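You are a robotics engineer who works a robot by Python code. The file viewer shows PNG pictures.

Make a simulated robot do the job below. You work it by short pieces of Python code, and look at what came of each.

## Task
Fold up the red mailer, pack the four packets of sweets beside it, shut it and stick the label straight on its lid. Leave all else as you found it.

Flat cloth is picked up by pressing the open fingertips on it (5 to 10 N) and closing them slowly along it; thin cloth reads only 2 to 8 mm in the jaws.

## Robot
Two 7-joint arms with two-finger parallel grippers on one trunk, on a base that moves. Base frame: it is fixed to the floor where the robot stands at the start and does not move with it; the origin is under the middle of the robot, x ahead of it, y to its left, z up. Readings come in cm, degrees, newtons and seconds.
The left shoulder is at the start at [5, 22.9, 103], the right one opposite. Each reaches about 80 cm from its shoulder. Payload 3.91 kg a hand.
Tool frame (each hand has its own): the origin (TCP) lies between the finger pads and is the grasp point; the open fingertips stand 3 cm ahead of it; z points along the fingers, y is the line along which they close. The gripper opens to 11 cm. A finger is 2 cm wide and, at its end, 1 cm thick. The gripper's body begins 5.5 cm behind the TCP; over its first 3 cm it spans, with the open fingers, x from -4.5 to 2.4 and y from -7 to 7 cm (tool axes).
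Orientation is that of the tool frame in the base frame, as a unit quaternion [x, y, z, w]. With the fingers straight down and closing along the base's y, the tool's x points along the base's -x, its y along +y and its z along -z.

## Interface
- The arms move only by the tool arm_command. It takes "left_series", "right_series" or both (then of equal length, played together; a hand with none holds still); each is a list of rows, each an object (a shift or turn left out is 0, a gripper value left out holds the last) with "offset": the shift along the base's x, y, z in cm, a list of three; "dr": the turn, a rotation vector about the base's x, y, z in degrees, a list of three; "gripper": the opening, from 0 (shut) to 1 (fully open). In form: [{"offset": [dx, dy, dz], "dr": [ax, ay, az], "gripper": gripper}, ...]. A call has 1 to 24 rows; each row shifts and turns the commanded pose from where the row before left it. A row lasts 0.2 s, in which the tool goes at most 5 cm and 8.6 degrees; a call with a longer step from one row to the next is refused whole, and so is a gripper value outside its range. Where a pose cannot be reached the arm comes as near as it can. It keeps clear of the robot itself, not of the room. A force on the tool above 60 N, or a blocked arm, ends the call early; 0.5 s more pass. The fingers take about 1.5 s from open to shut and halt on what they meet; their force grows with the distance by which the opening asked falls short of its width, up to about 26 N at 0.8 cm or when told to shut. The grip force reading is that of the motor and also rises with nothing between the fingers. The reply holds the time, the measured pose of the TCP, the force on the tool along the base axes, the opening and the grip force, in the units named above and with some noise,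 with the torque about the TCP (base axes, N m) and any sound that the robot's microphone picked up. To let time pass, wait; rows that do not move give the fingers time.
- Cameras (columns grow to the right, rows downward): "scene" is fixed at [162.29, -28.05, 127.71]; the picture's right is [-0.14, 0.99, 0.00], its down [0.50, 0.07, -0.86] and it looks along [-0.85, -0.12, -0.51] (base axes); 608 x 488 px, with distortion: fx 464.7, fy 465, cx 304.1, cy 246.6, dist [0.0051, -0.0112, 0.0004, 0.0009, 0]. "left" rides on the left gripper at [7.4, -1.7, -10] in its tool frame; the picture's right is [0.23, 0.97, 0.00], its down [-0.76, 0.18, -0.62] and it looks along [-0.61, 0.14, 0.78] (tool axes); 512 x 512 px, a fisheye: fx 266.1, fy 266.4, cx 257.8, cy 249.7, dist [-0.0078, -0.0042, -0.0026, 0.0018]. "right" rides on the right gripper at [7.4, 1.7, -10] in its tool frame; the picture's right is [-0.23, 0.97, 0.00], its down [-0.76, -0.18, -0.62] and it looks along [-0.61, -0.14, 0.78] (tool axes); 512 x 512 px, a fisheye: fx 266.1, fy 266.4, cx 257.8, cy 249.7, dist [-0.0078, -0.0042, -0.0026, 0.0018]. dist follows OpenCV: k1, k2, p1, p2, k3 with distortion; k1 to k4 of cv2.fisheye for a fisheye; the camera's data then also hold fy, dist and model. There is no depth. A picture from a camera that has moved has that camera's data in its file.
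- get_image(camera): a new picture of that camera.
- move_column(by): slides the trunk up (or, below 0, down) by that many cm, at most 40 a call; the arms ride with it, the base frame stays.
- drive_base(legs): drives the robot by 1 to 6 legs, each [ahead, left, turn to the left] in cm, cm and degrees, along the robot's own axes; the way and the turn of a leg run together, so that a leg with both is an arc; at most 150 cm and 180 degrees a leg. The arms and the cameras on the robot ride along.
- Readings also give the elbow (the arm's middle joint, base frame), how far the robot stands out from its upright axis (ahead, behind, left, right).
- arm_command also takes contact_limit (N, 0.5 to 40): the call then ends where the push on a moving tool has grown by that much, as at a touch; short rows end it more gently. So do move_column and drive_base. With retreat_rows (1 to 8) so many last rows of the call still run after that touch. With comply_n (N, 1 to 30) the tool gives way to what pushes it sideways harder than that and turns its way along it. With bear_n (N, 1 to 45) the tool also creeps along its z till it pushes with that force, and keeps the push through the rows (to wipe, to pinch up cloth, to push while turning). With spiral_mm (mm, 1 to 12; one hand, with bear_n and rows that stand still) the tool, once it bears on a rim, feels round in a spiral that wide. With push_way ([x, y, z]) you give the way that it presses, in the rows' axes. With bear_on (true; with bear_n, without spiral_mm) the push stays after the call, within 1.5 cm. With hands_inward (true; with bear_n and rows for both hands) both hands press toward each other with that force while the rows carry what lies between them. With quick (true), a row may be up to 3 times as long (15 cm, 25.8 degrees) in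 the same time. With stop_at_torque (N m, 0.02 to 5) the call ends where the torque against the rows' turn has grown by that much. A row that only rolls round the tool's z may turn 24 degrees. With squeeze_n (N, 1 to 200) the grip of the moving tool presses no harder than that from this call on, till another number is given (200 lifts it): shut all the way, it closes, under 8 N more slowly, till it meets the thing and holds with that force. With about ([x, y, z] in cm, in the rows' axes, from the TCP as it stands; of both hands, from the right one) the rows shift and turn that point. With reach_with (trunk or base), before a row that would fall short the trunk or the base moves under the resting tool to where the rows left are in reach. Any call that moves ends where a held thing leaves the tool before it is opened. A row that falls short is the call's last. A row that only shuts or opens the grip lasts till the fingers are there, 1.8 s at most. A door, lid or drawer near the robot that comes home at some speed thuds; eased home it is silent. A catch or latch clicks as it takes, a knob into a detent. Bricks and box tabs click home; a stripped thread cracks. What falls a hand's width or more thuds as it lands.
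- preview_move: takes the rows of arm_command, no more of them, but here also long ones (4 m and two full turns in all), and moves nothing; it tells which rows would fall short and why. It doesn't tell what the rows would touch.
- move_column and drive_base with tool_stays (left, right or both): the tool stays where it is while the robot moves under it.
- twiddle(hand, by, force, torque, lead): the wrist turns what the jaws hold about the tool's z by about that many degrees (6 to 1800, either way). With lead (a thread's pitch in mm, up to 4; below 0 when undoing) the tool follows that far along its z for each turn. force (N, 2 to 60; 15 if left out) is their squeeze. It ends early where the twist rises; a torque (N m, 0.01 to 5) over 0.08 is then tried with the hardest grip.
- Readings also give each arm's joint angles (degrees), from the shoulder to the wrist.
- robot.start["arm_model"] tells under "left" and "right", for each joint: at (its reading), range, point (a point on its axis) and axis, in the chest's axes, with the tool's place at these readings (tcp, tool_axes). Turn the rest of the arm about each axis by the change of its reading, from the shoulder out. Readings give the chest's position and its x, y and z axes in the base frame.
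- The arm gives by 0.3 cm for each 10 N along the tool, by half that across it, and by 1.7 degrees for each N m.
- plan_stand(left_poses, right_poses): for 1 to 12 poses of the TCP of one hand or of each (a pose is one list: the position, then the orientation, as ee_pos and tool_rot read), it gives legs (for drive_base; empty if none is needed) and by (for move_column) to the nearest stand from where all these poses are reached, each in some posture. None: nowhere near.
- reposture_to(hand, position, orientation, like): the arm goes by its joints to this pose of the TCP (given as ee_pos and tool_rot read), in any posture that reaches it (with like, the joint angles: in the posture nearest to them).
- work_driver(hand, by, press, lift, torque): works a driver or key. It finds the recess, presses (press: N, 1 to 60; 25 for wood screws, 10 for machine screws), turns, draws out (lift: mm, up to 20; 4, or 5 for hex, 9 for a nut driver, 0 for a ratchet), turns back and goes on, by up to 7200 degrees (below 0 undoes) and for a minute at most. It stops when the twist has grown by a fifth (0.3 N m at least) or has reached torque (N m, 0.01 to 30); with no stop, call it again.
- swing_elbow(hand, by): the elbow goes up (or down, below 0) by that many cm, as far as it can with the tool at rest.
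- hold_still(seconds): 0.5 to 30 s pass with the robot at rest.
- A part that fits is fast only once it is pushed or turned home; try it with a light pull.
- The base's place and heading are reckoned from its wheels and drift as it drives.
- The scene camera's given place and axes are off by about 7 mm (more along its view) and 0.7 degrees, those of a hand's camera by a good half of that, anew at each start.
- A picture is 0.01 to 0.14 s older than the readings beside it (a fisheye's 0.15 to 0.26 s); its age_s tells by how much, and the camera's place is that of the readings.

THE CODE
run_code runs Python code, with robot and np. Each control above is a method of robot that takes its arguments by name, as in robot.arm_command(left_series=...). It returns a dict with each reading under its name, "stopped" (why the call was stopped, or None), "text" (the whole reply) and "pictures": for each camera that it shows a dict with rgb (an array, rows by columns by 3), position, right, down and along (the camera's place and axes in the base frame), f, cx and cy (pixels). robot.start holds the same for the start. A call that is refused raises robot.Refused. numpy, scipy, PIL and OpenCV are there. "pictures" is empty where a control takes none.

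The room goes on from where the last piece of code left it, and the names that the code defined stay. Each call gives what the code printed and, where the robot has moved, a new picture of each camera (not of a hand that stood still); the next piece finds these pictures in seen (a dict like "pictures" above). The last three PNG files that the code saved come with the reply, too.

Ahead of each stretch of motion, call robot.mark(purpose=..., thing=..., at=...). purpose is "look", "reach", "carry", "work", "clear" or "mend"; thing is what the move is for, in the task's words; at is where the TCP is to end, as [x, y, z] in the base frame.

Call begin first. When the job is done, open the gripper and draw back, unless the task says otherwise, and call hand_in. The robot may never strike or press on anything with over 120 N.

Request:
begin()

```text
The code runs in /workdir/runs/start0.
time_s: 0.0
left_ee_pos: [47.99, 4.94, 102.09]
left_tool_rot: [-0.001, 1.0, 0.0, 0.0]
left_force: [-0.1, 0.1, 0.7]
left_ft_torque: [-0.01, -0.03, 0.01]
left_opening: 11.02
left_finger_force: 0.1
left_joint angles: [98.6, 14.4, -68.1, 77.5, 93.4, -115.2, 65.6]
left_elbow: [34.9, 28.84, 108.41]
right_ee_pos: [35.5, -26.35, 101.21]
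right_tool_rot: [0.0, 1.0, 0.0, 0.001]
right_force: [-0.2, 0.1, 0.4]
right_ft_torque: [0.05, 0.03, 0.02]
right_opening: 11.02
right_finger_force: 0.2
right_joint angles: [100.4, 61.2, -67.4, 117.5, -69.3, 115.2, -118.0]
right_elbow: [20.88, -49.17, 106.66]
trunk travel left (down, up): [-25.0, 25.3]
robot x, y, heading: [0.13, -0.07, 0.1]
stands out: [52.6, 29.5, 35.9, 56.0]
chest position: [-0.05, -0.13, 103.04]
chest axes: [[1.0, 0.0, 0.0], [0.0, 1.0, 0.0], [0.0, 0.0, 1.0]]
at 0 s; pictures: scene, right, left
```

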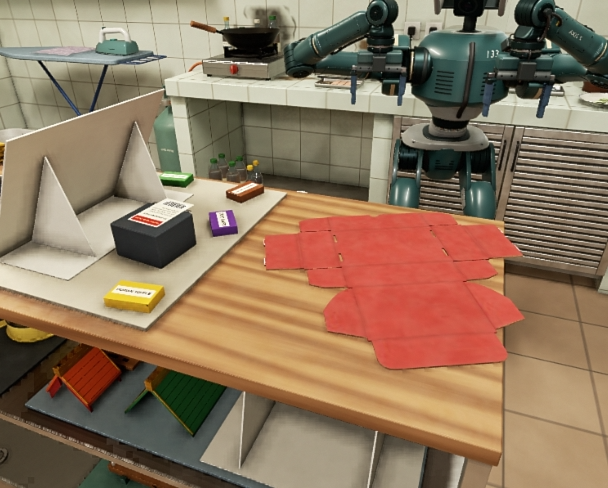

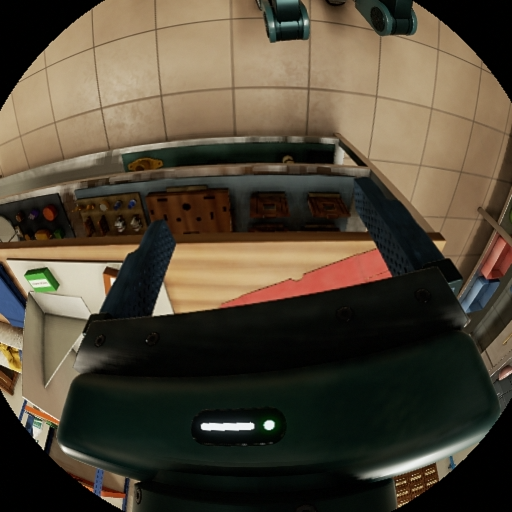

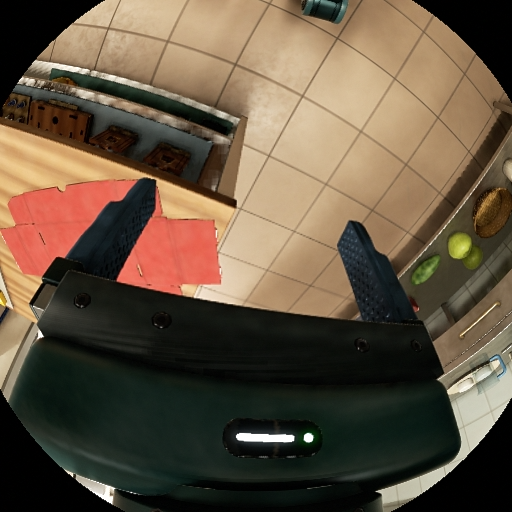

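```python
import numpy as np, cv2, os
from PIL import Image
S=robot.start
print(S.keys())
for k,v in S.items():
    if k not in('pictures','text'): print(k, v)
for c,p in S['pictures'].items():
    print(c,{k:v for k,v in p.items() if k!='rgb'})
def up(p,box,s,name):
    im=Image.fromarray(p['rgb'] if isinstance(p,dict) else p).crop(box)
    im=im.resize((int(im.width*s),int(im.height*s)),Image.LANCZOS); im.save(name); return im
sc=S['pictures']['scene']
up(sc,(250,190,540,390),4,'a.png')
up(sc,(90,150,300,340),5,'b.png')
print(os.getcwd())
```

```text
dict_keys(['stopped', 'text', 'time_s', 'left_ee_pos', 'left_tool_rot', 'left_force', 'left_ft_torque', 'left_opening', 'left_finger_force', 'left_joint angles', 'left_elbow', 'right_ee_pos', 'right_tool_rot', 'right_force', 'right_ft_torque', 'right_opening', 'right_finger_force', 'right_joint angles', 'right_elbow', 'trunk travel left (down, up)', 'robot x, y, heading', 'stands out', 'chest position', 'chest axes', 'pictures', 'arm_model'])
stopped None
time_s 0.0
left_ee_pos [47.99, 4.94, 102.09]
left_tool_rot [-0.001, 1.0, 0.0, 0.0]
left_force [-0.1, 0.1, 0.7]
left_ft_torque [-0.01, -0.03, 0.01]
left_opening 11.02
left_finger_force 0.1
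left_joint angles [98.6, 14.4, -68.1, 77.5, 93.4, -115.2, 65.6]
left_elbow [34.9, 28.84, 108.41]
right_ee_pos [35.5, -26.35, 101.21]
right_tool_rot [0.0, 1.0, 0.0, 0.001]
right_force [-0.2, 0.1, 0.4]
right_ft_torque [0.05, 0.03, 0.02]
right_opening 11.02
right_finger_force 0.2
right_joint angles [100.4, 61.2, -67.4, 117.5, -69.3, 115.2, -118.0]
right_elbow [20.88, -49.17, 106.66]
trunk travel left (down, up) [-25.0, 25.3]
robot x, y, heading [0.13, -0.07, 0.1]
stands out [52.6, 29.5, 35.9, 56.0]
chest position [-0.05, -0.13, 103.04]
chest axes [[1.0, 0.0, 0.0], [0.0, 1.0, 0.0], [0.0, 0.0, 1.0]]
arm_model {'left': {'at': [98.57, 14.4, -68.09, 77.55, 93.44, -115.17, 65.58], 'range': [[-66.0, 170.0], [-23.0, 147.0], [-147.0, 147.0], [2.0, 144.0], [-164.0, 164.0], [-115.0, 115.0], [-172.0, 172.0]], 'point': [[5.0, 16.46, 0.0], [5.0, 22.9, 0.0], [13.91, 25.21, 1.34], [35.04, 28.81, 5.28], [40.43, 21.78, 9.47], [48.08, 4.97, 18.14], [48.08, 4.97, 12.64]], 'axis': [[0.0, -1.0, 0.0], [-0.149, 0.0, 0.9888], [-0.9578, -0.2487, -0.1443], [0.23, -0.3615, -0.9036], [-0.375, 0.8238, -0.4251], [-0.9102, -0.4142, 0.0004], [0.0004, 0.0, 1.0]], 'slides': [False, False, False, False, False, False, False], 'tcp': [48.07, 4.97, -0.86], 'tool_axes': [[-1.0, -0.0009, 0.0004], [-0.0009, 1.0, 0.0], [-0.0004, 0.0, -1.0]]}, 'right': {'at': [100.42, 61.22, -67.37, 117.53, -69.3, 115.16, -118.01], 'range': [[-66.0, 170.0], [-23.0, 147.0], [-147.0, 147.0], [2.0, 144.0], [-164.0, 164.0], [-115.0, 115.0], [-172.0, 172.0]], 'point': [[5.0, -16.46, 0.0], [5.0, -22.9, 0.0], [9.4, -31.05, 0.81], [21.13, -49.18, 3.75], [26.72, -42.65, 8.47], [35.39, -26.35, 17.14], [35.39, -26.35, 11.64]], 'axis': [[0.0, -1.0, 0.0], [0.1809, 0.0, -0.9835], [0.4735, -0.8765, 0.0871], [-0.4987, -0.1853, 0.8467], [0.4249, 0.7992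, 0.4251], [-0.883, 0.4694, 0.0001], [-0.0001, 0.0, -1.0]], 'slides': [False, False, False, False, False, False, False], 'tcp': [35.39, -26.35, -1.86], 'tool_axes': [[-1.0, -0.0002, 0.0001], [-0.0002, 1.0, 0.0], [-0.0001, 0.0, -1.0]]}}
scene {'position': array([162.29, -28.05, 127.71]), 'right': array([-0.1438,  0.9896,  0.    ]), 'down': array([ 0.5012,  0.0728, -0.8623]), 'along': array([-0.8533, -0.124 , -0.5065]), 'f': 464.7, 'cx': 304.1, 'cy': 246.6, 'fy': 465.0, 'dist': array([ 0.0051, -0.0112,  0.0004,  0.0009,  0.    ]), 'model': 'radial', 'age_s': 0.095}
right {'position': array([ 28.01, -24.68, 111.11]), 'right': array([2.277e-01, 9.737e-01, 6.000e-04]), 'down': array([ 0.7623, -0.1786,  0.622 ]), 'along': array([ 0.6058, -0.1412, -0.783 ]), 'f': 266.1, 'cx': 257.8, 'cy': 249.7, 'fy': 266.4, 'dist': array([-0.0078, -0.0042, -0.0026,  0.0018]), 'model': 'fisheye', 'age_s': 0.173}
left {'position': array([ 40.61,   3.2 , 112.12]), 'right': array([-0.2278,  0.9737, -0.0011]), 'down': array([0.7615, 0.1787, 0.6231]), 'along': array([ 0.6068,  0.1411, -0.7822]), 'f': 266.1, 'cx': 257.8, 'cy': 249.7, 'fy': 266.4, 'dist': array([-0.0078, -0.0042, -0.0026,  0.0018]), 'model': 'fisheye', 'age_s': 0.213}
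/workdir/runs/start0
at 0 s; pictures: a.png, b.png
```

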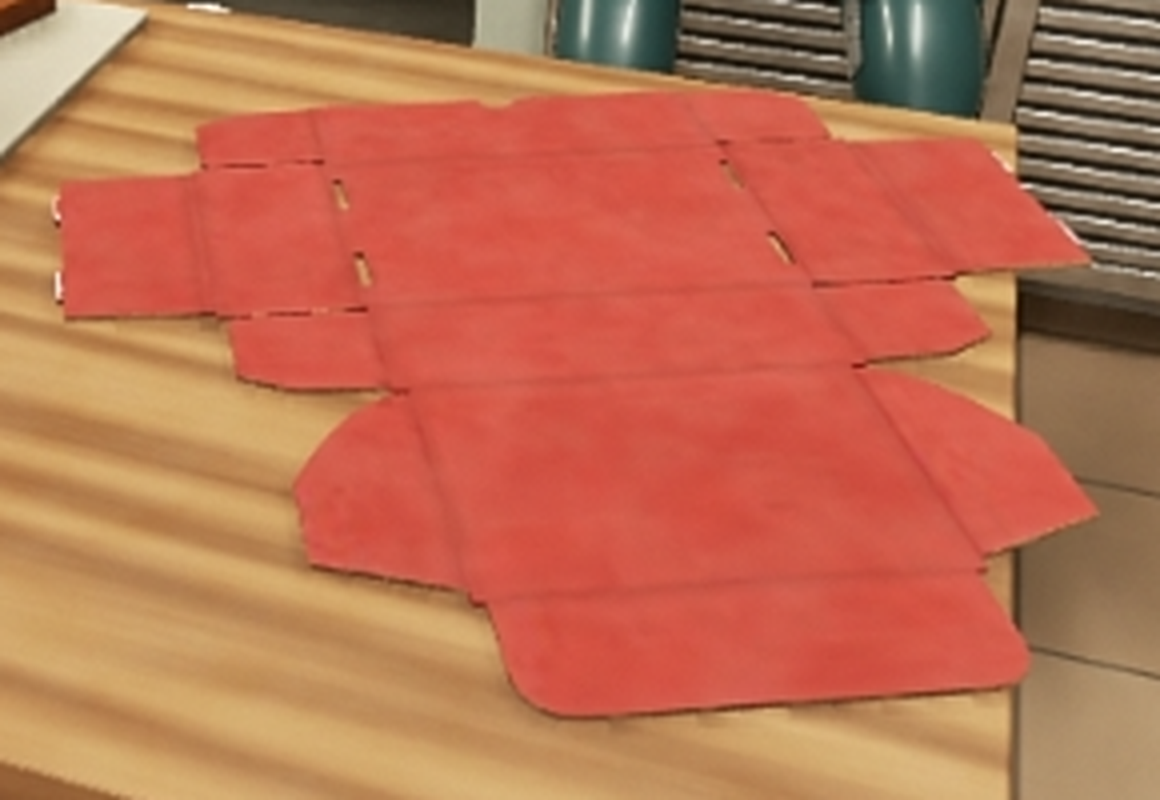

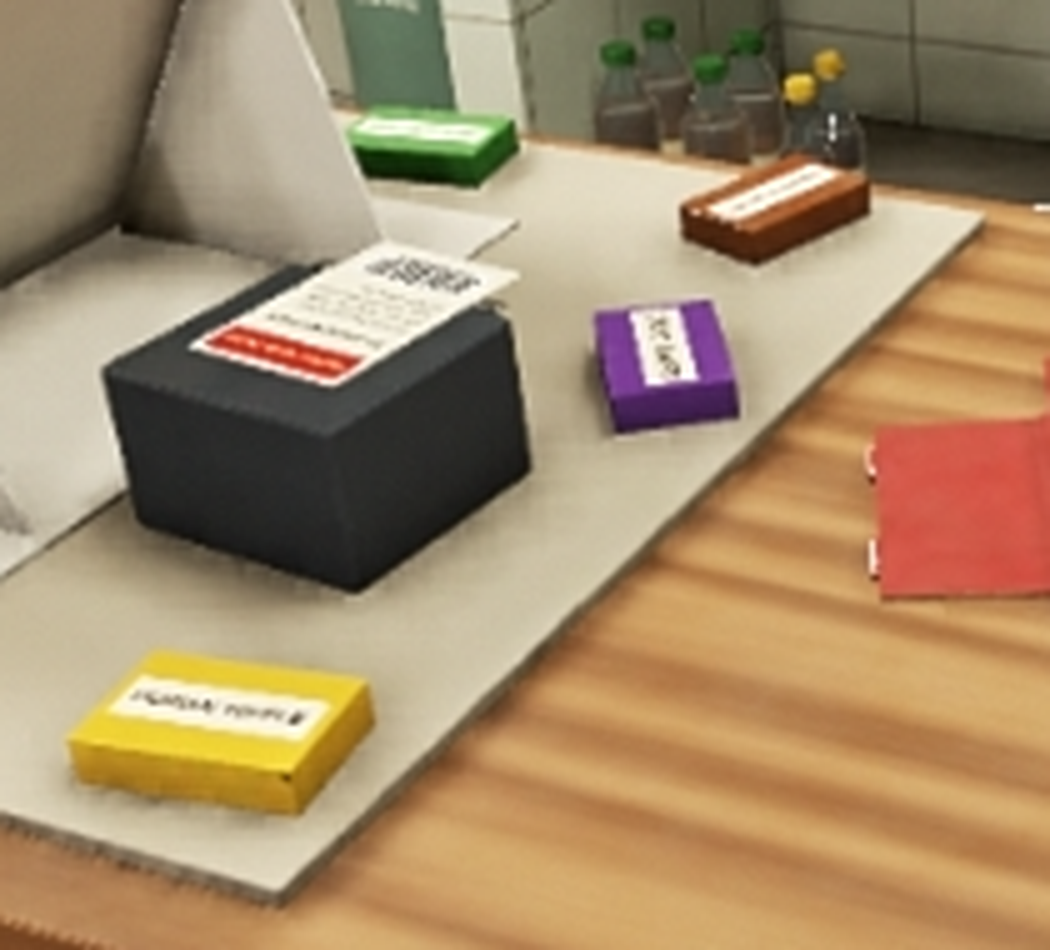

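```python
def ray(p,u,v):
    K=np.array([[p['f'],0,p['cx']],[0,p.get('fy',p['f']),p['cy']],[0,0,1.]])
    pt=np.array([[[u,v]]],float)
    if p['model']=='fisheye':
        xd=(u-p['cx'])/p['f']; yd=(v-p['cy'])/p['fy']; td=np.hypot(xd,yd); t=td; k=p['dist']
        for i in range(20):
            t=td/(1+k[0]*t**2+k[1]*t**4+k[2]*t**6+k[3]*t**8)
        d=np.array([np.sin(t)*xd/max(td,1e-9),np.sin(t)*yd/max(td,1e-9),np.cos(t)])
    else:
        n=cv2.undistortPoints(pt,K,np.array(p['dist'],float))[0,0]; d=np.array([n[0],n[1],1.])
    d=d[0]*np.array(p['right'])+d[1]*np.array(p['down'])+d[2]*np.array(p['along'])
    return np.array(p['position'],float), d/np.linalg.norm(d)
def proj(p,X):
    X=np.atleast_2d(np.array(X,float))-np.array(p['position'])
    x=X@np.array(p['right']);y=X@np.array(p['down']);z=X@np.array(p['along'])
    k=p['dist']
    if p['model']=='fisheye':
        r=np.hypot(x,y);t=np.arctan2(r,z);td=t*(1+k[0]*t**2+k[1]*t**4+k[2]*t**6+k[3]*t**8)
        a=td*x/np.maximum(r,1e-9);b=td*y/np.maximum(r,1e-9)
    else:
        x=x/z;y=y/z;r2=x*x+y*y;g=1+k[0]*r2+k[1]*r2**2+k[4]*r2**3
        a=x*g+2*k[2]*x*y+k[3]*(r2+2*x*x);b=y*g+k[2]*(r2+2*y*y)+2*k[3]*x*y
    return np.stack([a*p['f']+p['cx'],b*p['fy']+p['cy']],1)
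def onz(p,u,v,z):
    o,d=ray(p,u,v); return o+d*(z-o[2])/d[2]
def tri(*obs):
    A=np.zeros((3,3));b=np.zeros(3);R=[]
    for p,u,v in obs:
        o,d=ray(p,u,v);M=np.eye(3)-np.outer(d,d);A+=M;b+=M@o;R.append((o,M))
    X=np.linalg.solve(A,b); return X,[round(float(np.linalg.norm(M@(X-o))),2) for o,M in R]
np.set_printoptions(precision=2,suppress=True)
L0=S['pictures']['left'];R0=S['pictures']['right']
up(L0,(0,160,260,320),5,'a.png')
up(R0,(0,210,460,340),3,'b.png')
# average several scene pictures
ims=[robot.get_image(camera='scene') for i in range(6)]
print(ims[0].keys())
```

```text
dict_keys(['stopped', 'text', 'taken', 'pictures'])
at 0 s; pictures: a.png, b.png
```

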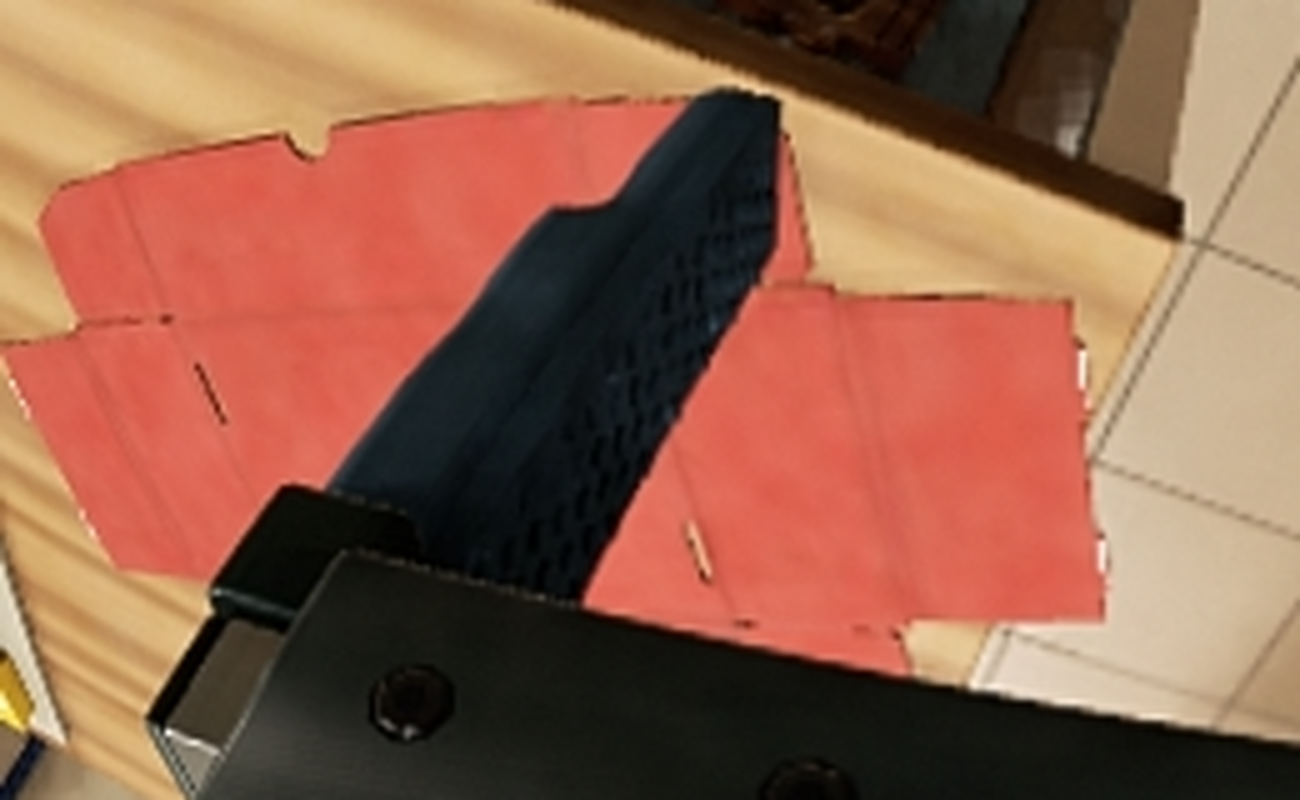

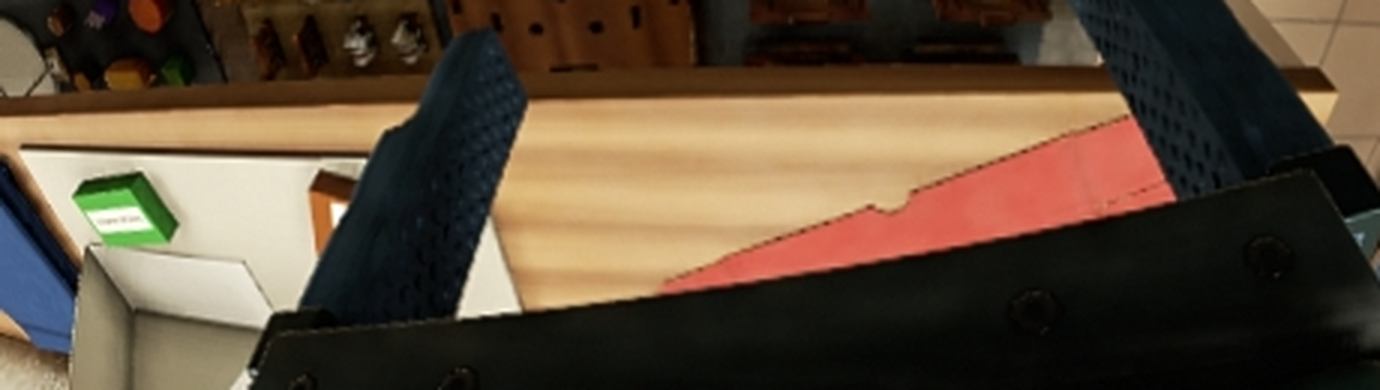

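```python
def cp(X,Y,box,s): return (box[0]+X/s-0.5, box[1]+Y/s-0.5)
bs=(250,190);bl=(0,160);br=(0,210)
print('notch',tri((sc,*cp(497,107,bs,4)),(L0,*cp(312,158,bl,5)),(R0,*cp(893,212,br,3))))
print('tabl',tri((sc,*cp(1017,126,bs,4)),(L0,*cp(1183,238,bl,5)),(R0,*cp(1335,92,br,3))))
print('c1',tri((sc,*cp(983,140,bs,4)),(L0,*cp(1073,299,bl,5))))
print('c2',tri((sc,*cp(1090,263,bs,4)),(L0,*cp(1103,619,bl,5))))
print('c3',tri((sc,*cp(65,318,bs,4)),(L0,*cp(115,567,bl,5))))
print('notch LR',tri((L0,*cp(312,158,bl,5)),(R0,*cp(893,212,br,3))))
print('tabl LR',tri((L0,*cp(1183,238,bl,5)),(R0,*cp(1335,92,br,3))))
avg=np.mean([i['pictures']['scene']['rgb'].astype(float) for i in ims],0).astype(np.uint8)
scA=dict(sc);scA['rgb']=avg
def topview(p,z,xr,yr,ppc,name=None,grid=5):
    # up = +x, left = +y
    H=int((xr[1]-xr[0])*ppc);W=int((yr[1]-yr[0])*ppc)
    xs=xr[1]-(np.arange(H)+.5)/ppc; ys=yr[1]-(np.arange(W)+.5)/ppc
    X,Y=np.meshgrid(xs,ys,indexing='ij')
    uv=proj(p,np.stack([X.ravel(),Y.ravel(),np.full(X.size,z)],1)).astype(np.float32)
    im=cv2.remap(np.ascontiguousarray(p['rgb']),uv[:,0].reshape(H,W),uv[:,1].reshape(H,W),cv2.INTER_CUBIC)
    if grid:
        ov=im.copy()
        for x in np.arange(np.ceil(xr[0]/grid)*grid,xr[1],grid):
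            r=int((xr[1]-x)*ppc);cv2.line(ov,(0,r),(W,r),(0,255,255),1);cv2.putText(im,'%g'%x,(2,r-2),0,0.45,(0,0,255),1);cv2.putText(ov,'%g'%x,(2,r-2),0,0.45,(0,0,255),1)
        for y in np.arange(np.ceil(yr[0]/grid)*grid,yr[1],grid):
            c=int((yr[1]-y)*ppc);cv2.line(ov,(c,0),(c,H),(0,255,255),1);cv2.putText(im,'%g'%y,(c+2,12),0,0.45,(0,0,255),1);cv2.putText(ov,'%g'%y,(c+2,12),0,0.45,(0,0,255),1)
        im=cv2.addWeighted(im,0.7,ov,0.3,0)
    if name: Image.fromarray(im).save(name)
    return im
```

```text
notch (array([ 62.07, -25.73,  78.06]), [0.18, 0.23, 0.34])
tabl (array([59.92,  4.26, 77.74]), [0.14, 0.29, 0.25])
c1 (array([62.73,  1.58, 78.2 ]), [0.04, 0.04])
c2 (array([76.05,  4.27, 78.28]), [0.1, 0.1])
c3 (array([ 87.81, -46.75,  78.14]), [0.44, 0.44])
notch LR (array([ 61.76, -25.49,  78.45]), [0.22, 0.22])
tabl LR (array([60.35,  4.52, 77.15]), [0.15, 0.15])
at 0 s; pictures: none, as the robot has not moved
```

```python
topview(scA,78.2,(52,122),(-58,12),17,'a.png');
topview(L0,78.2,(52,122),(-58,12),17,'b.png');
topview(scA,80.2,(45,125),(-100,-20),13,'c.png');
```

```text
at 0 s; pictures: a.png, b.png, c.png
```

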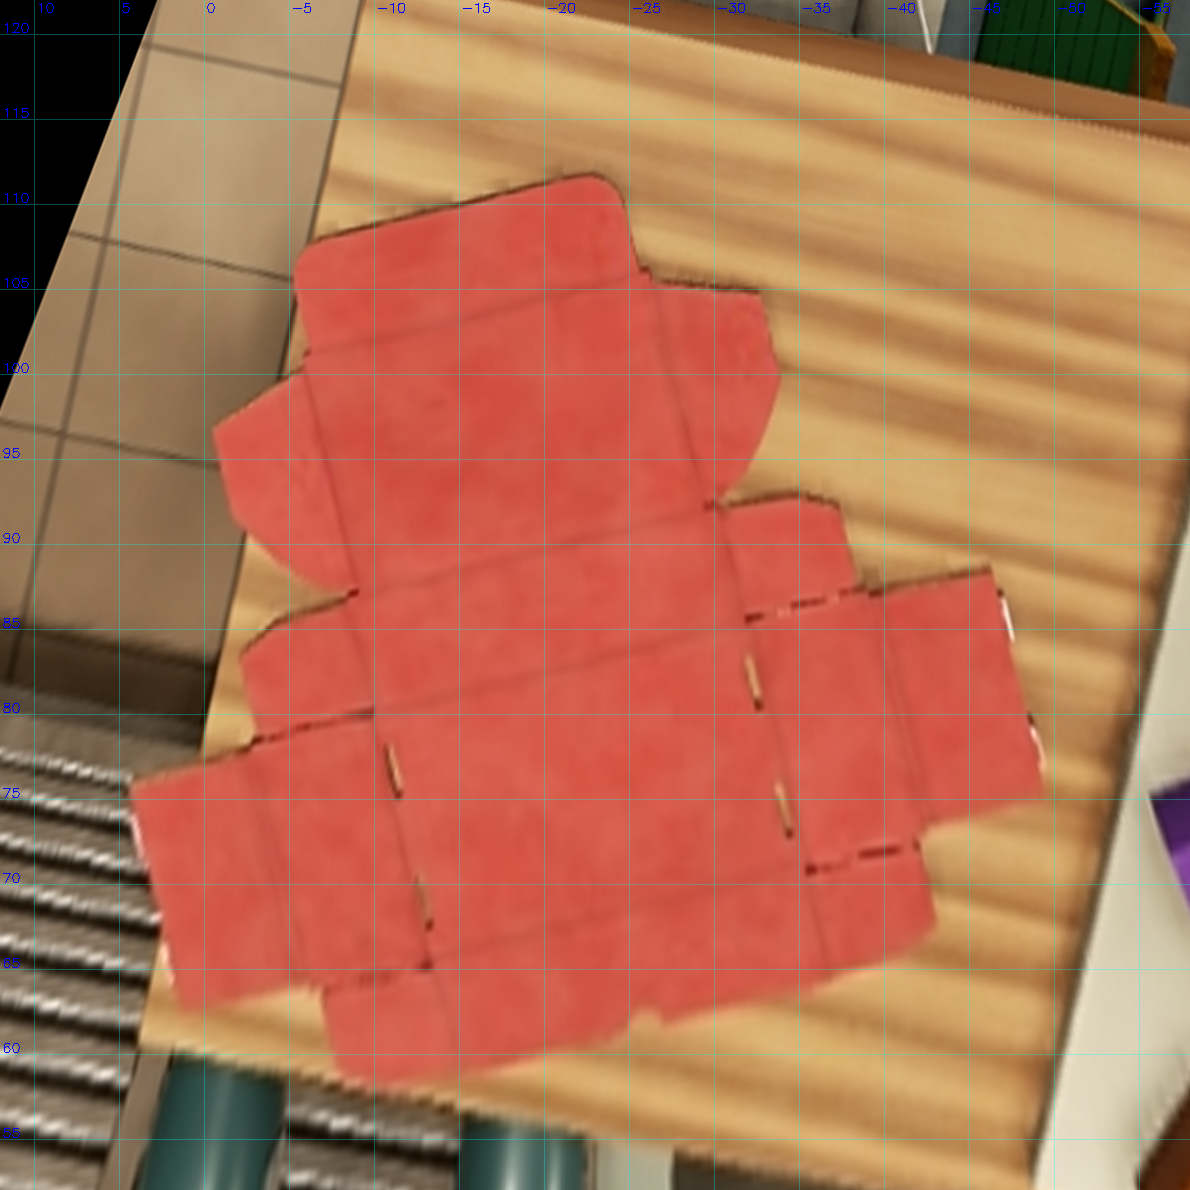

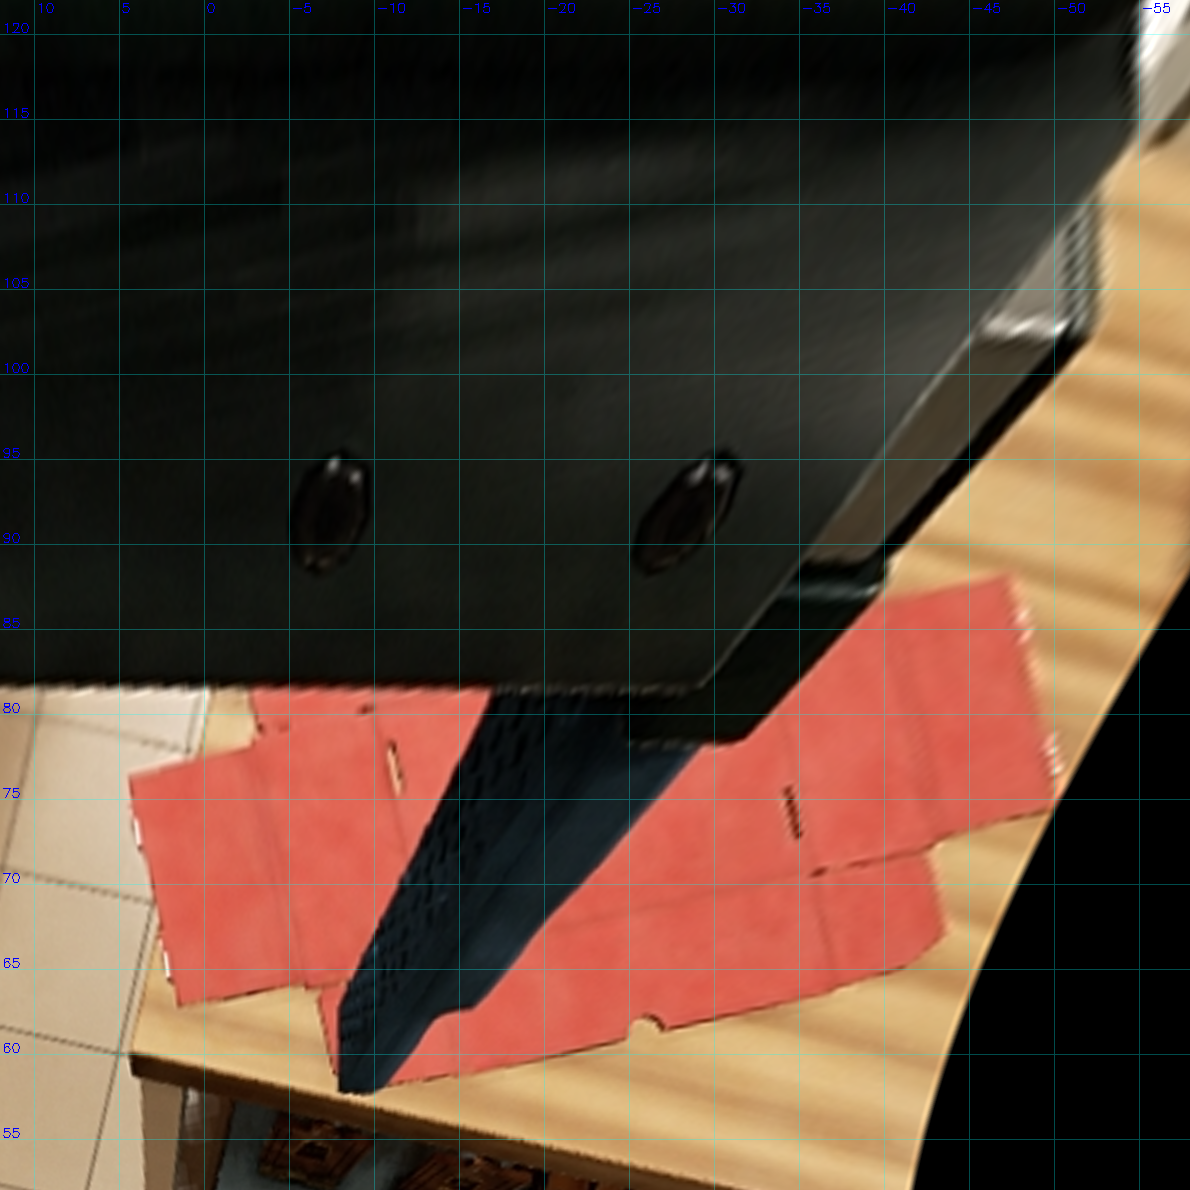

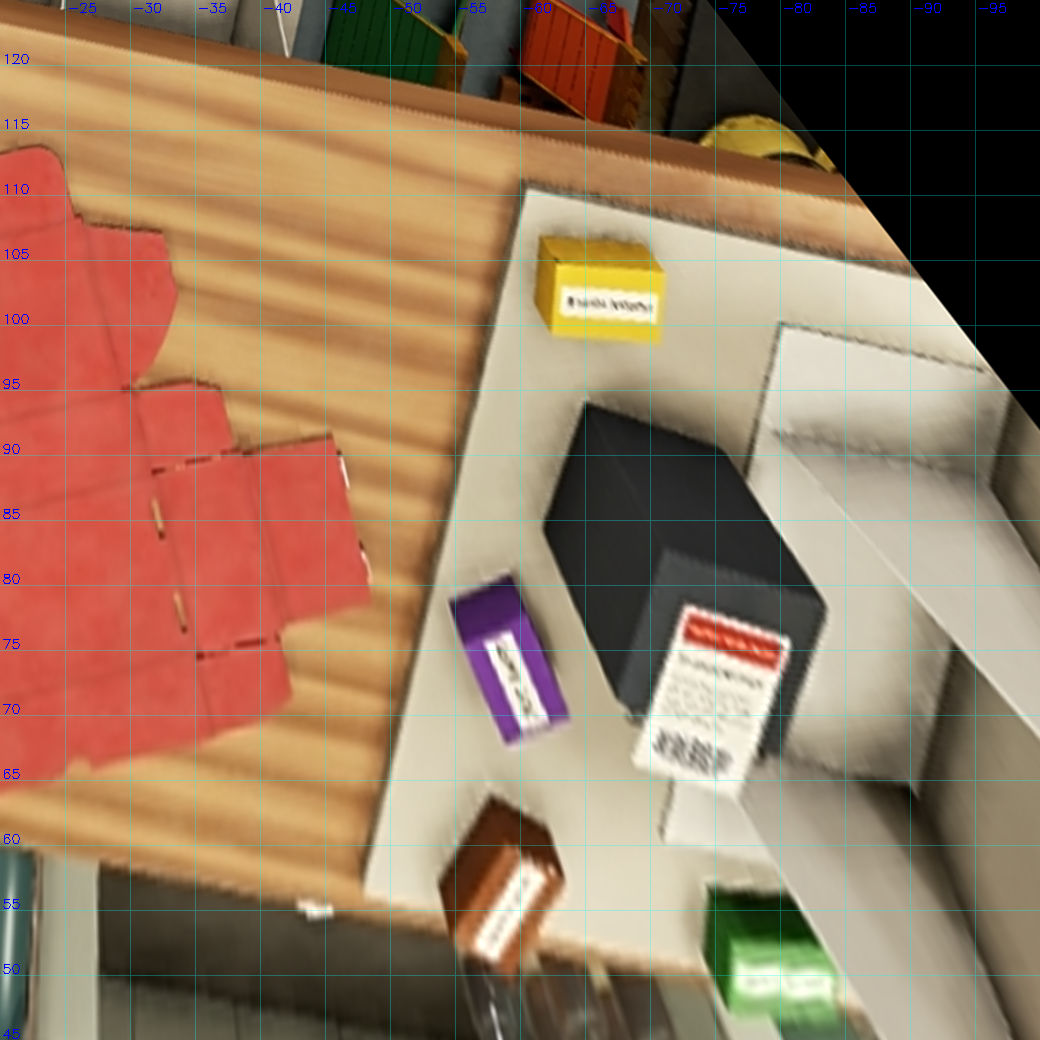

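```python
up(R0,(220,0,440,70),5,'a.png')
for z in (0,8,16):
    print(z,[onz(R0,u,v,z) for u,v in [(272,41),(308,39),(385,35),(414,33)]],[onz(L0,u,v,z) for u,v in [(303,14),(340,22)]])
# table edges
def tv(X,Y): return np.array([122-Y/17,12-X/17])
p=[tv(*q) for q in [(137,1049),(800,1183),(362,3),(203,745)]]
print(p, np.degrees(np.arctan2(*(p[0]-p[1])[::-1]))-90, np.degrees(np.arctan2(*(p[2]-p[0])[::-1])))
for cam,pts in ((R0,[cp(*q,br,3) for q in [(5,117),(550,98),(1050,93),(1335,92)]]),(L0,[cp(*q,bl,5) for q in [(545,2),(900,135),(1183,238),(1095,455),(972,688)]])):
    print([onz(cam,*q,77.9)[:2] for q in pts])
C0=np.array([75.45,-22.6]);th0=np.radians(13.5)
def boxview(p,z,C,th,ar,br_,ppc,name=None,grid=5):
    H=int((ar[1]-ar[0])*ppc);W=int((br_[1]-br_[0])*ppc)
    A,B=np.meshgrid(ar[1]-(np.arange(H)+.5)/ppc,br_[1]-(np.arange(W)+.5)/ppc,indexing='ij')
    X=C[0]+A*np.cos(th)-B*np.sin(th);Y=C[1]+A*np.sin(th)+B*np.cos(th)
    uv=proj(p,np.stack([X.ravel(),Y.ravel(),np.full(X.size,z)],1)).astype(np.float32)
    im=cv2.remap(np.ascontiguousarray(p['rgb']),uv[:,0].reshape(H,W),uv[:,1].reshape(H,W),cv2.INTER_CUBIC)
    if grid:
        ov=im.copy()
        for x in np.arange(np.ceil(ar[0]/grid)*grid,ar[1],grid):
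            r=int((ar[1]-x)*ppc);cv2.line(ov,(0,r),(W,r),(0,255,255),1)
            for i in(im,ov):cv2.putText(i,'%g'%x,(2,r-2),0,0.45,(0,0,255),1)
        for y in np.arange(np.ceil(br_[0]/grid)*grid,br_[1],grid):
            c=int((br_[1]-y)*ppc);cv2.line(ov,(c,0),(c,H),(0,255,255),1)
            for i in(im,ov):cv2.putText(i,'%g'%y,(c+2,12),0,0.45,(0,0,255),1)
        im=cv2.addWeighted(im,0.75,ov,0.25,0)
    if name: Image.fromarray(im).save(name)
    return im
im=boxview(scA,78.2,C0,th0,(-18,40),(-29,29),20,None,grid=0)
g=im[:,:,0].astype(float); g=np.clip((g-170)*4,0,255).astype(np.uint8); Image.fromarray(g).save('b.png')
boxview(scA,78.2,C0,th0,(-18,40),(-29,29),20,'c.png');
```

```text
0 [array([ 16.42, -16.35,   0.  ]), array([17.82, -2.43,  0.  ]), array([17.48, 30.88,  0.  ]), array([15.64, 45.82,  0.  ])] [array([11.29, 14.02,  0.  ]), array([ 9.38, 28.83,  0.  ])]
8 [array([ 17.25, -16.95,   8.  ]), array([18.55, -4.03,  8.  ]), array([18.24, 26.88,  8.  ]), array([16.53, 40.75,  8.  ])] [array([13.38, 13.25,  8.  ]), array([11.61, 27.  ,  8.  ])]
16 [array([ 18.08, -17.55,  16.  ]), array([19.29, -5.63, 16.  ]), array([19.  , 22.88, 16.  ]), array([17.42, 35.67, 16.  ])] [array([15.48, 12.48, 16.  ]), array([13.84, 25.17, 16.  ])]
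[array([60.29,  3.94]), array([ 52.41, -35.06]), array([121.82,  -9.29]), array([78.18,  0.06])] -11.426218326702298 -12.139639198137827
[array([ 39.13, -91.24]), array([ 49.47, -42.01]), array([ 55.24, -15.8 ]), array([59.46,  3.87])]
[array([ 55.73, -15.89]), array([58.4 , -4.28]), array([60.09,  4.44]), array([68.81,  3.06]), array([81.77, -0.25])]
at 0 s; pictures: a.png, b.png, c.png
```

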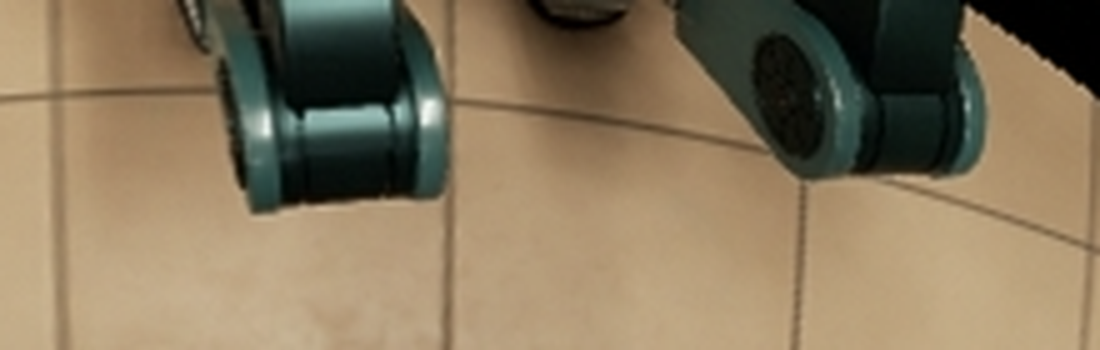

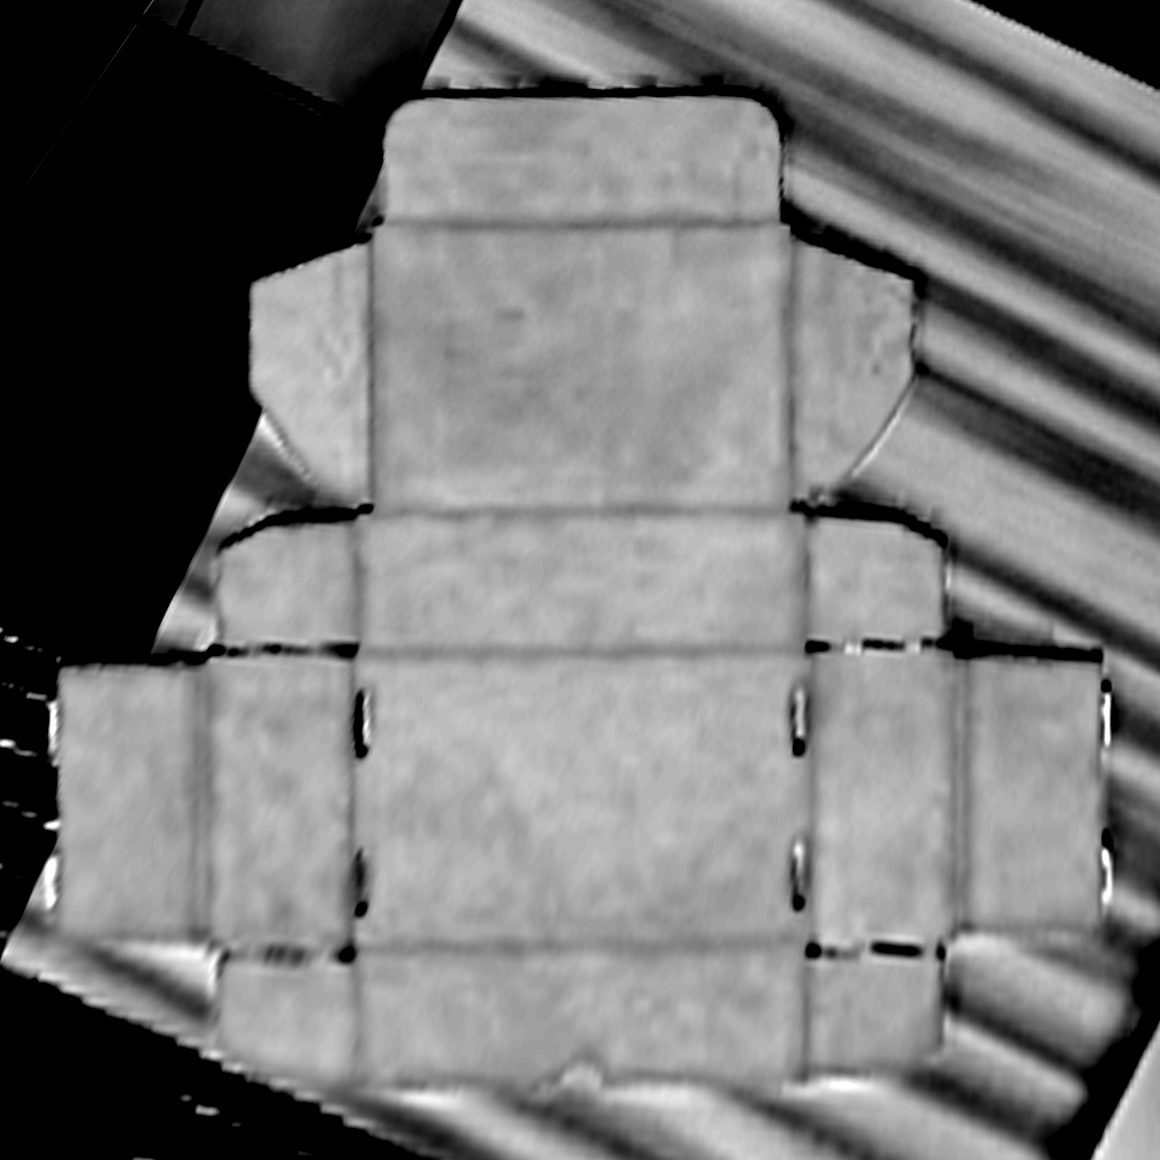

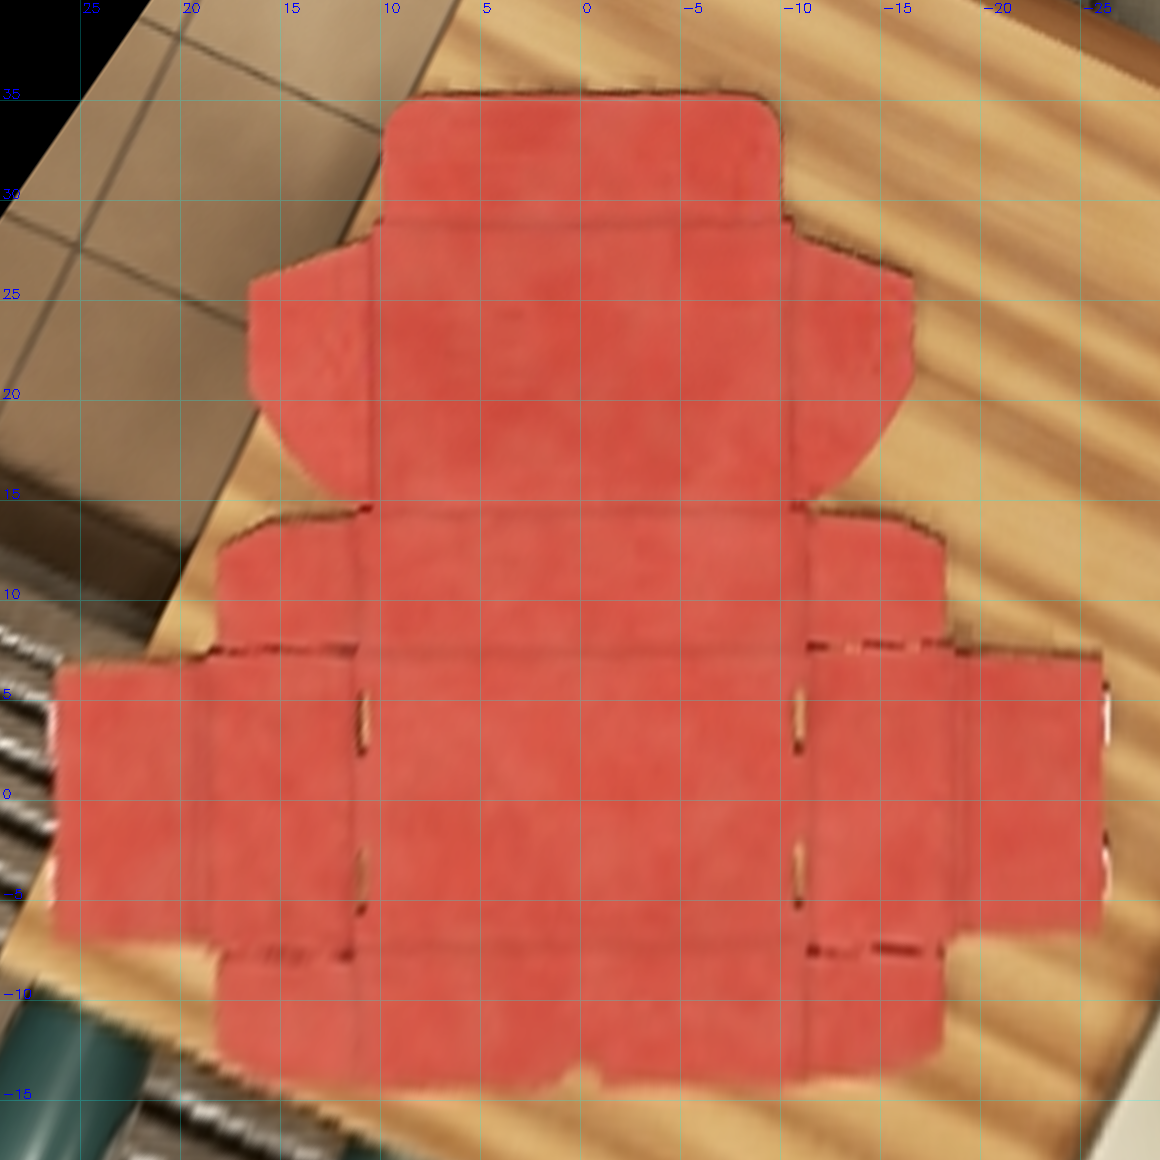

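```python
up(scA,(270,0,608,130),4,'a.png')
from scipy.spatial.transform import Rotation as Rot, Slerp
AM=S['arm_model']
def Rz(d): return Rot.from_euler('z',d,degrees=True)
def Ry(d): return Rot.from_euler('y',d,degrees=True)
def Rx(d): return Rot.from_euler('x',d,degrees=True)
DOWN=Rot.from_quat([0,1,0,0])
def ori(z,x):
    z=np.array(z,float);z/=np.linalg.norm(z);x=np.array(x,float);x-=z*(x@z);x/=np.linalg.norm(x)
    return Rot.from_matrix(np.stack([x,np.cross(z,x),z],1))
def tcp(tip,R,d=3.0): return np.array(tip,float)-R.apply([0,0,d])
def fk(h,q):
    m=AM[h];R=np.eye(3);t=np.zeros(3);pts=[]
    for i in range(7):
        ax=np.array(m['axis'][i]);ax=ax/np.linalg.norm(ax);p=np.array(m['point'][i]);pts.append(R@p+t)
        Ri=Rot.from_rotvec(ax*np.radians(q[i]-m['at'][i])).as_matrix()
        t=R@(p-Ri@p)+t;R=R@Ri
    return R@np.array(m['tcp'])+t, R@np.array(m['tool_axes']).T, pts
for h in('left','right'):
    print(h,fk(h,np.zeros(7))[:2],fk(h,np.zeros(7))[2])
Rh=Rz(13.8)*Ry(-40)*DOWN
print(Rh.as_matrix())
Rw=ori([0.66,-0.66,-0.34],[0,0,1])
print(robot.plan_stand(left_poses=[list(tcp([91,-1,77],Rw))+list(Rw.as_quat())],right_poses=[list(tcp([74.8,-28.4,78.8],Rh))+list(Rh.as_quat())]))
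```

```text
left (array([  4.99,  22.91, -80.  ]), array([[-1., -0., -0.],
       [-0.,  1.,  0.],
       [ 0.,  0., -1.]])) [array([ 5.  , 16.46,  0.  ]), array([ 5. , 22.9,  0. ]), array([ 5. , 22.9, -9.3]), array([  7. ,  22.9, -31. ]), array([  5. ,  22.9, -40.6]), array([  4.99,  22.9 , -61.  ]), array([  4.99,  22.91, -66.5 ])]
right (array([  5.01, -22.89, -80.  ]), array([[-1.,  0.,  0.],
       [ 0.,  1.,  0.],
       [-0.,  0., -1.]])) [array([  5.  , -16.46,   0.  ]), array([  5. , -22.9,   0. ]), array([  5. , -22.9,  -9.3]), array([  7. , -22.9, -31. ]), array([  5.01, -22.9 , -40.6 ]), array([  5.01, -22.89, -61.  ]), array([  5.01, -22.89, -66.5 ])]
[[-0.74 -0.24  0.62]
 [-0.18  0.97  0.15]
 [-0.64 -0.   -0.77]]
{'stopped': None, 'text': 'legs: [[22.5, 0.0, 0.0], [0.0, 0.0, -15.0]]\nby: 0.0', 'legs': [[22.5, 0.0, 0.0], [0.0, 0.0, -15.0]], 'by': 0.0, 'pictures': {}}
at 0 s; pictures: scene, a.png
```

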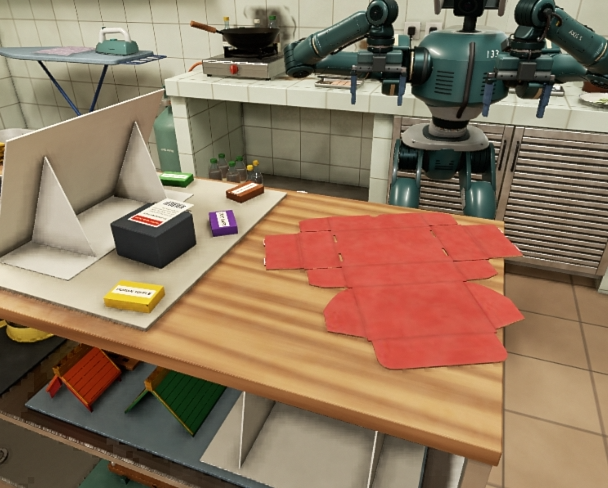

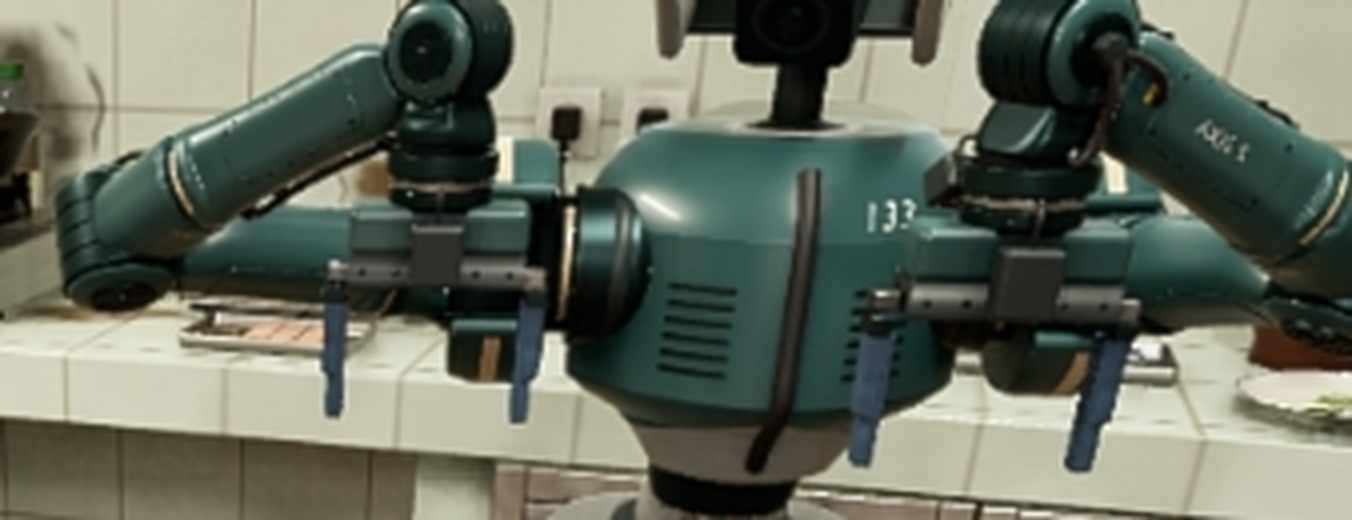

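```python
from scipy.interpolate import PchipInterpolator
from scipy.spatial.transform import RotationSpline
ST={'r':S}
def upd(r,show=True):
    ST['r']=r
    if show:
        print('t',r.get('time_s'),'stopped:',r['stopped'])
        for h in('left','right'):
            p,R=pose(h); print(' ',h,'tip',p+R.apply([0,0,3]),'z',R.apply([0,0,1]),'x',R.apply([1,0,0]),'F',r[h+'_force'],'T',r[h+'_ft_torque'],'op',r[h+'_opening'],'gf',r[h+'_finger_force'],'q',np.round(r[h+'_joint angles']).astype(int).tolist())
        known=('time_s','left_ee','right_ee','left_tool','right_tool','left_force:','right_force:','left_ft','right_ft','left_open','right_open','left_finger','right_finger','left_joint','right_joint','left_elbow','right_elbow','trunk travel','robot x','stands out','chest')
        for l in r['text'].split('\n'):
            if not l.startswith(known): print('  >',l)
    return r
def pose(h):
    r=ST['r'];return np.array(r[h+'_ee_pos'],float),Rot.from_quat(r[h+'_tool_rot'])
def tipof(h):
    p,R=pose(h);return p+R.apply([0,0,3])
def dense(h,wps,smooth=True,start=None):
    # wps: (tip, R or None, grip cm or None)
    p,R=pose(h) if start is None else start[:2]
    P=[p+R.apply([0,0,3])];Rs=[R];G=[ST['r'][h+'_opening'] if start is None or len(start)<3 else start[2]];anyg=False
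    for w in wps:
        P.append(np.array(w[0],float));Rs.append(w[1] if len(w)>1 and w[1] is not None else Rs[-1])
        g=w[2] if len(w)>2 else None
        anyg|=g is not None;G.append(G[-1] if g is None else g)
    P=np.array(P);Rs=Rot.concatenate(Rs)
    d=[max(np.linalg.norm(P[i+1]-P[i])/4.5,np.degrees((Rs[i+1]*Rs[i].inv()).magnitude())/8,0.02) for i in range(len(P)-1)]
    t=np.r_[0,np.cumsum(d)];tt=np.linspace(0,t[-1],600)
    PP=PchipInterpolator(t,P)(tt) if smooth and len(P)>2 else np.stack([np.interp(tt,t,P[:,k]) for k in range(3)],1)
    RR=Slerp(t,Rs)(np.clip(tt,0,t[-1]));GG=np.interp(tt,t,G)
    return PP-RR.apply([0,0,3.]),RR,(GG if anyg else None)
def cost(D,v,w):
    P,R,G=D
    c=np.maximum(np.linalg.norm(np.diff(P,axis=0),axis=1)/v,np.degrees((R[1:]*R[:-1].inv()).magnitude())/w)
    if G is not None: c=np.maximum(c,np.abs(np.diff(G))/1.6)
    return np.r_[0,np.cumsum(c+1e-7)]
def torows(D,s,n,ease=True):
    P,R,G=D
    wt=np.ones(n)
    if ease and n>=4: wt[0]=0.6;wt[-1]=0.5
    f=np.r_[0,np.cumsum(wt)]/wt.sum()*s[-1]
    k=np.interp(f,s,np.arange(len(s)))
    Pk=np.stack([np.interp(k,np.arange(len(s)),P[:,j]) for j in range(3)],1);Rk=Slerp(np.arange(len(s)),R)(k)
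    rows=[]
    for i in range(n):
        r={'offset':[float(x) for x in Pk[i+1]-Pk[i]],'dr':[float(x) for x in (Rk[i+1]*Rk[i].inv()).as_rotvec(degrees=True)]}
        if G is not None: r['gripper']=float(np.clip(np.interp(k[i+1],np.arange(len(s)),G)/11.,0,1))
        rows.append(r)
    return rows
def plan(left=None,right=None,v=4.5,w=8.2,smooth=True,ease=True):
    Ds={h:dense(h,x,smooth) for h,x in(('left',left),('right',right)) if x}
    ss={h:cost(D,v,w) for h,D in Ds.items()}
    m=max(s[-1] for s in ss.values());n=max(1,int(np.ceil(m)))
    if ease and n>=3: n=int(np.ceil(m+0.9))
    return {h+'_series':torows(Ds[h],ss[h],n,ease) for h in Ds}
def prev(pl):
    n=len(next(iter(pl.values())))
    if n>24:
        k=int(np.ceil(n/24));q={}
        for h,rows in pl.items():
            q[h]=[]
            for i in range(0,n,k):
                R=Rot.identity();o=np.zeros(3)
                for r in rows[i:i+k]: o+=r['offset'];R=Rot.from_rotvec(r['dr'],degrees=True)*R
                q[h].append({'offset':o.tolist(),'dr':R.as_rotvec(degrees=True).tolist()})
        pl=q
    print('rows',n,'|',robot.preview_move(**pl)['text'])
def go(pl,hold=0,show=True,**kw):
    pl={h:list(r)+[{} for i in range(hold)] for h,r in pl.items()}
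    n=len(next(iter(pl.values())))
    for i in range(0,n,24):
        r=robot.arm_command(**{h:x[i:i+24] for h,x in pl.items()},**kw)
        last=i+24>=n or r['stopped']
        upd(r,show and last)
        if last: break
    return r
def mark(p,t,at): robot.mark(purpose=p,thing=t,at=[round(float(x),1) for x in at])
def pic(c,n=1):
    ps=[robot.get_image(camera=c)['pictures'][c] for i in range(n)]
    p=dict(ps[-1]);p['rgb']=np.mean([q['rgb'].astype(float) for q in ps],0).astype(np.uint8);return p
mark('reach','red mailer',[56.5,-41,101.2])
r=upd(robot.drive_base(legs=[[21,-14.6,0]]))
print(r['robot x, y, heading'],r['stands out'])
```

```text
t 2.2 stopped: None
  left tip [69.2  -9.4  99.06] z [ 0.  0. -1.] x [-1. -0.  0.] F [-0.5, 0.1, 0.8] T [-0.01, -0.03, -0.01] op 11.02 gf 0.0 q [99, 14, -68, 78, 93, -115, 66]
  right tip [ 56.59 -40.78  98.14] z [ 0.  0. -1.] x [-1. -0.  0.] F [-1.0, -0.7, 0.5] T [-0.03, 0.02, 0.01] op 11.02 gf 0.1 q [100, 61, -67, 118, -69, 115, -118]
[21.12, -14.44, 0.2] [52.6, 29.5, 35.9, 56.0]
at 2 s; pictures: scene, right, left
```

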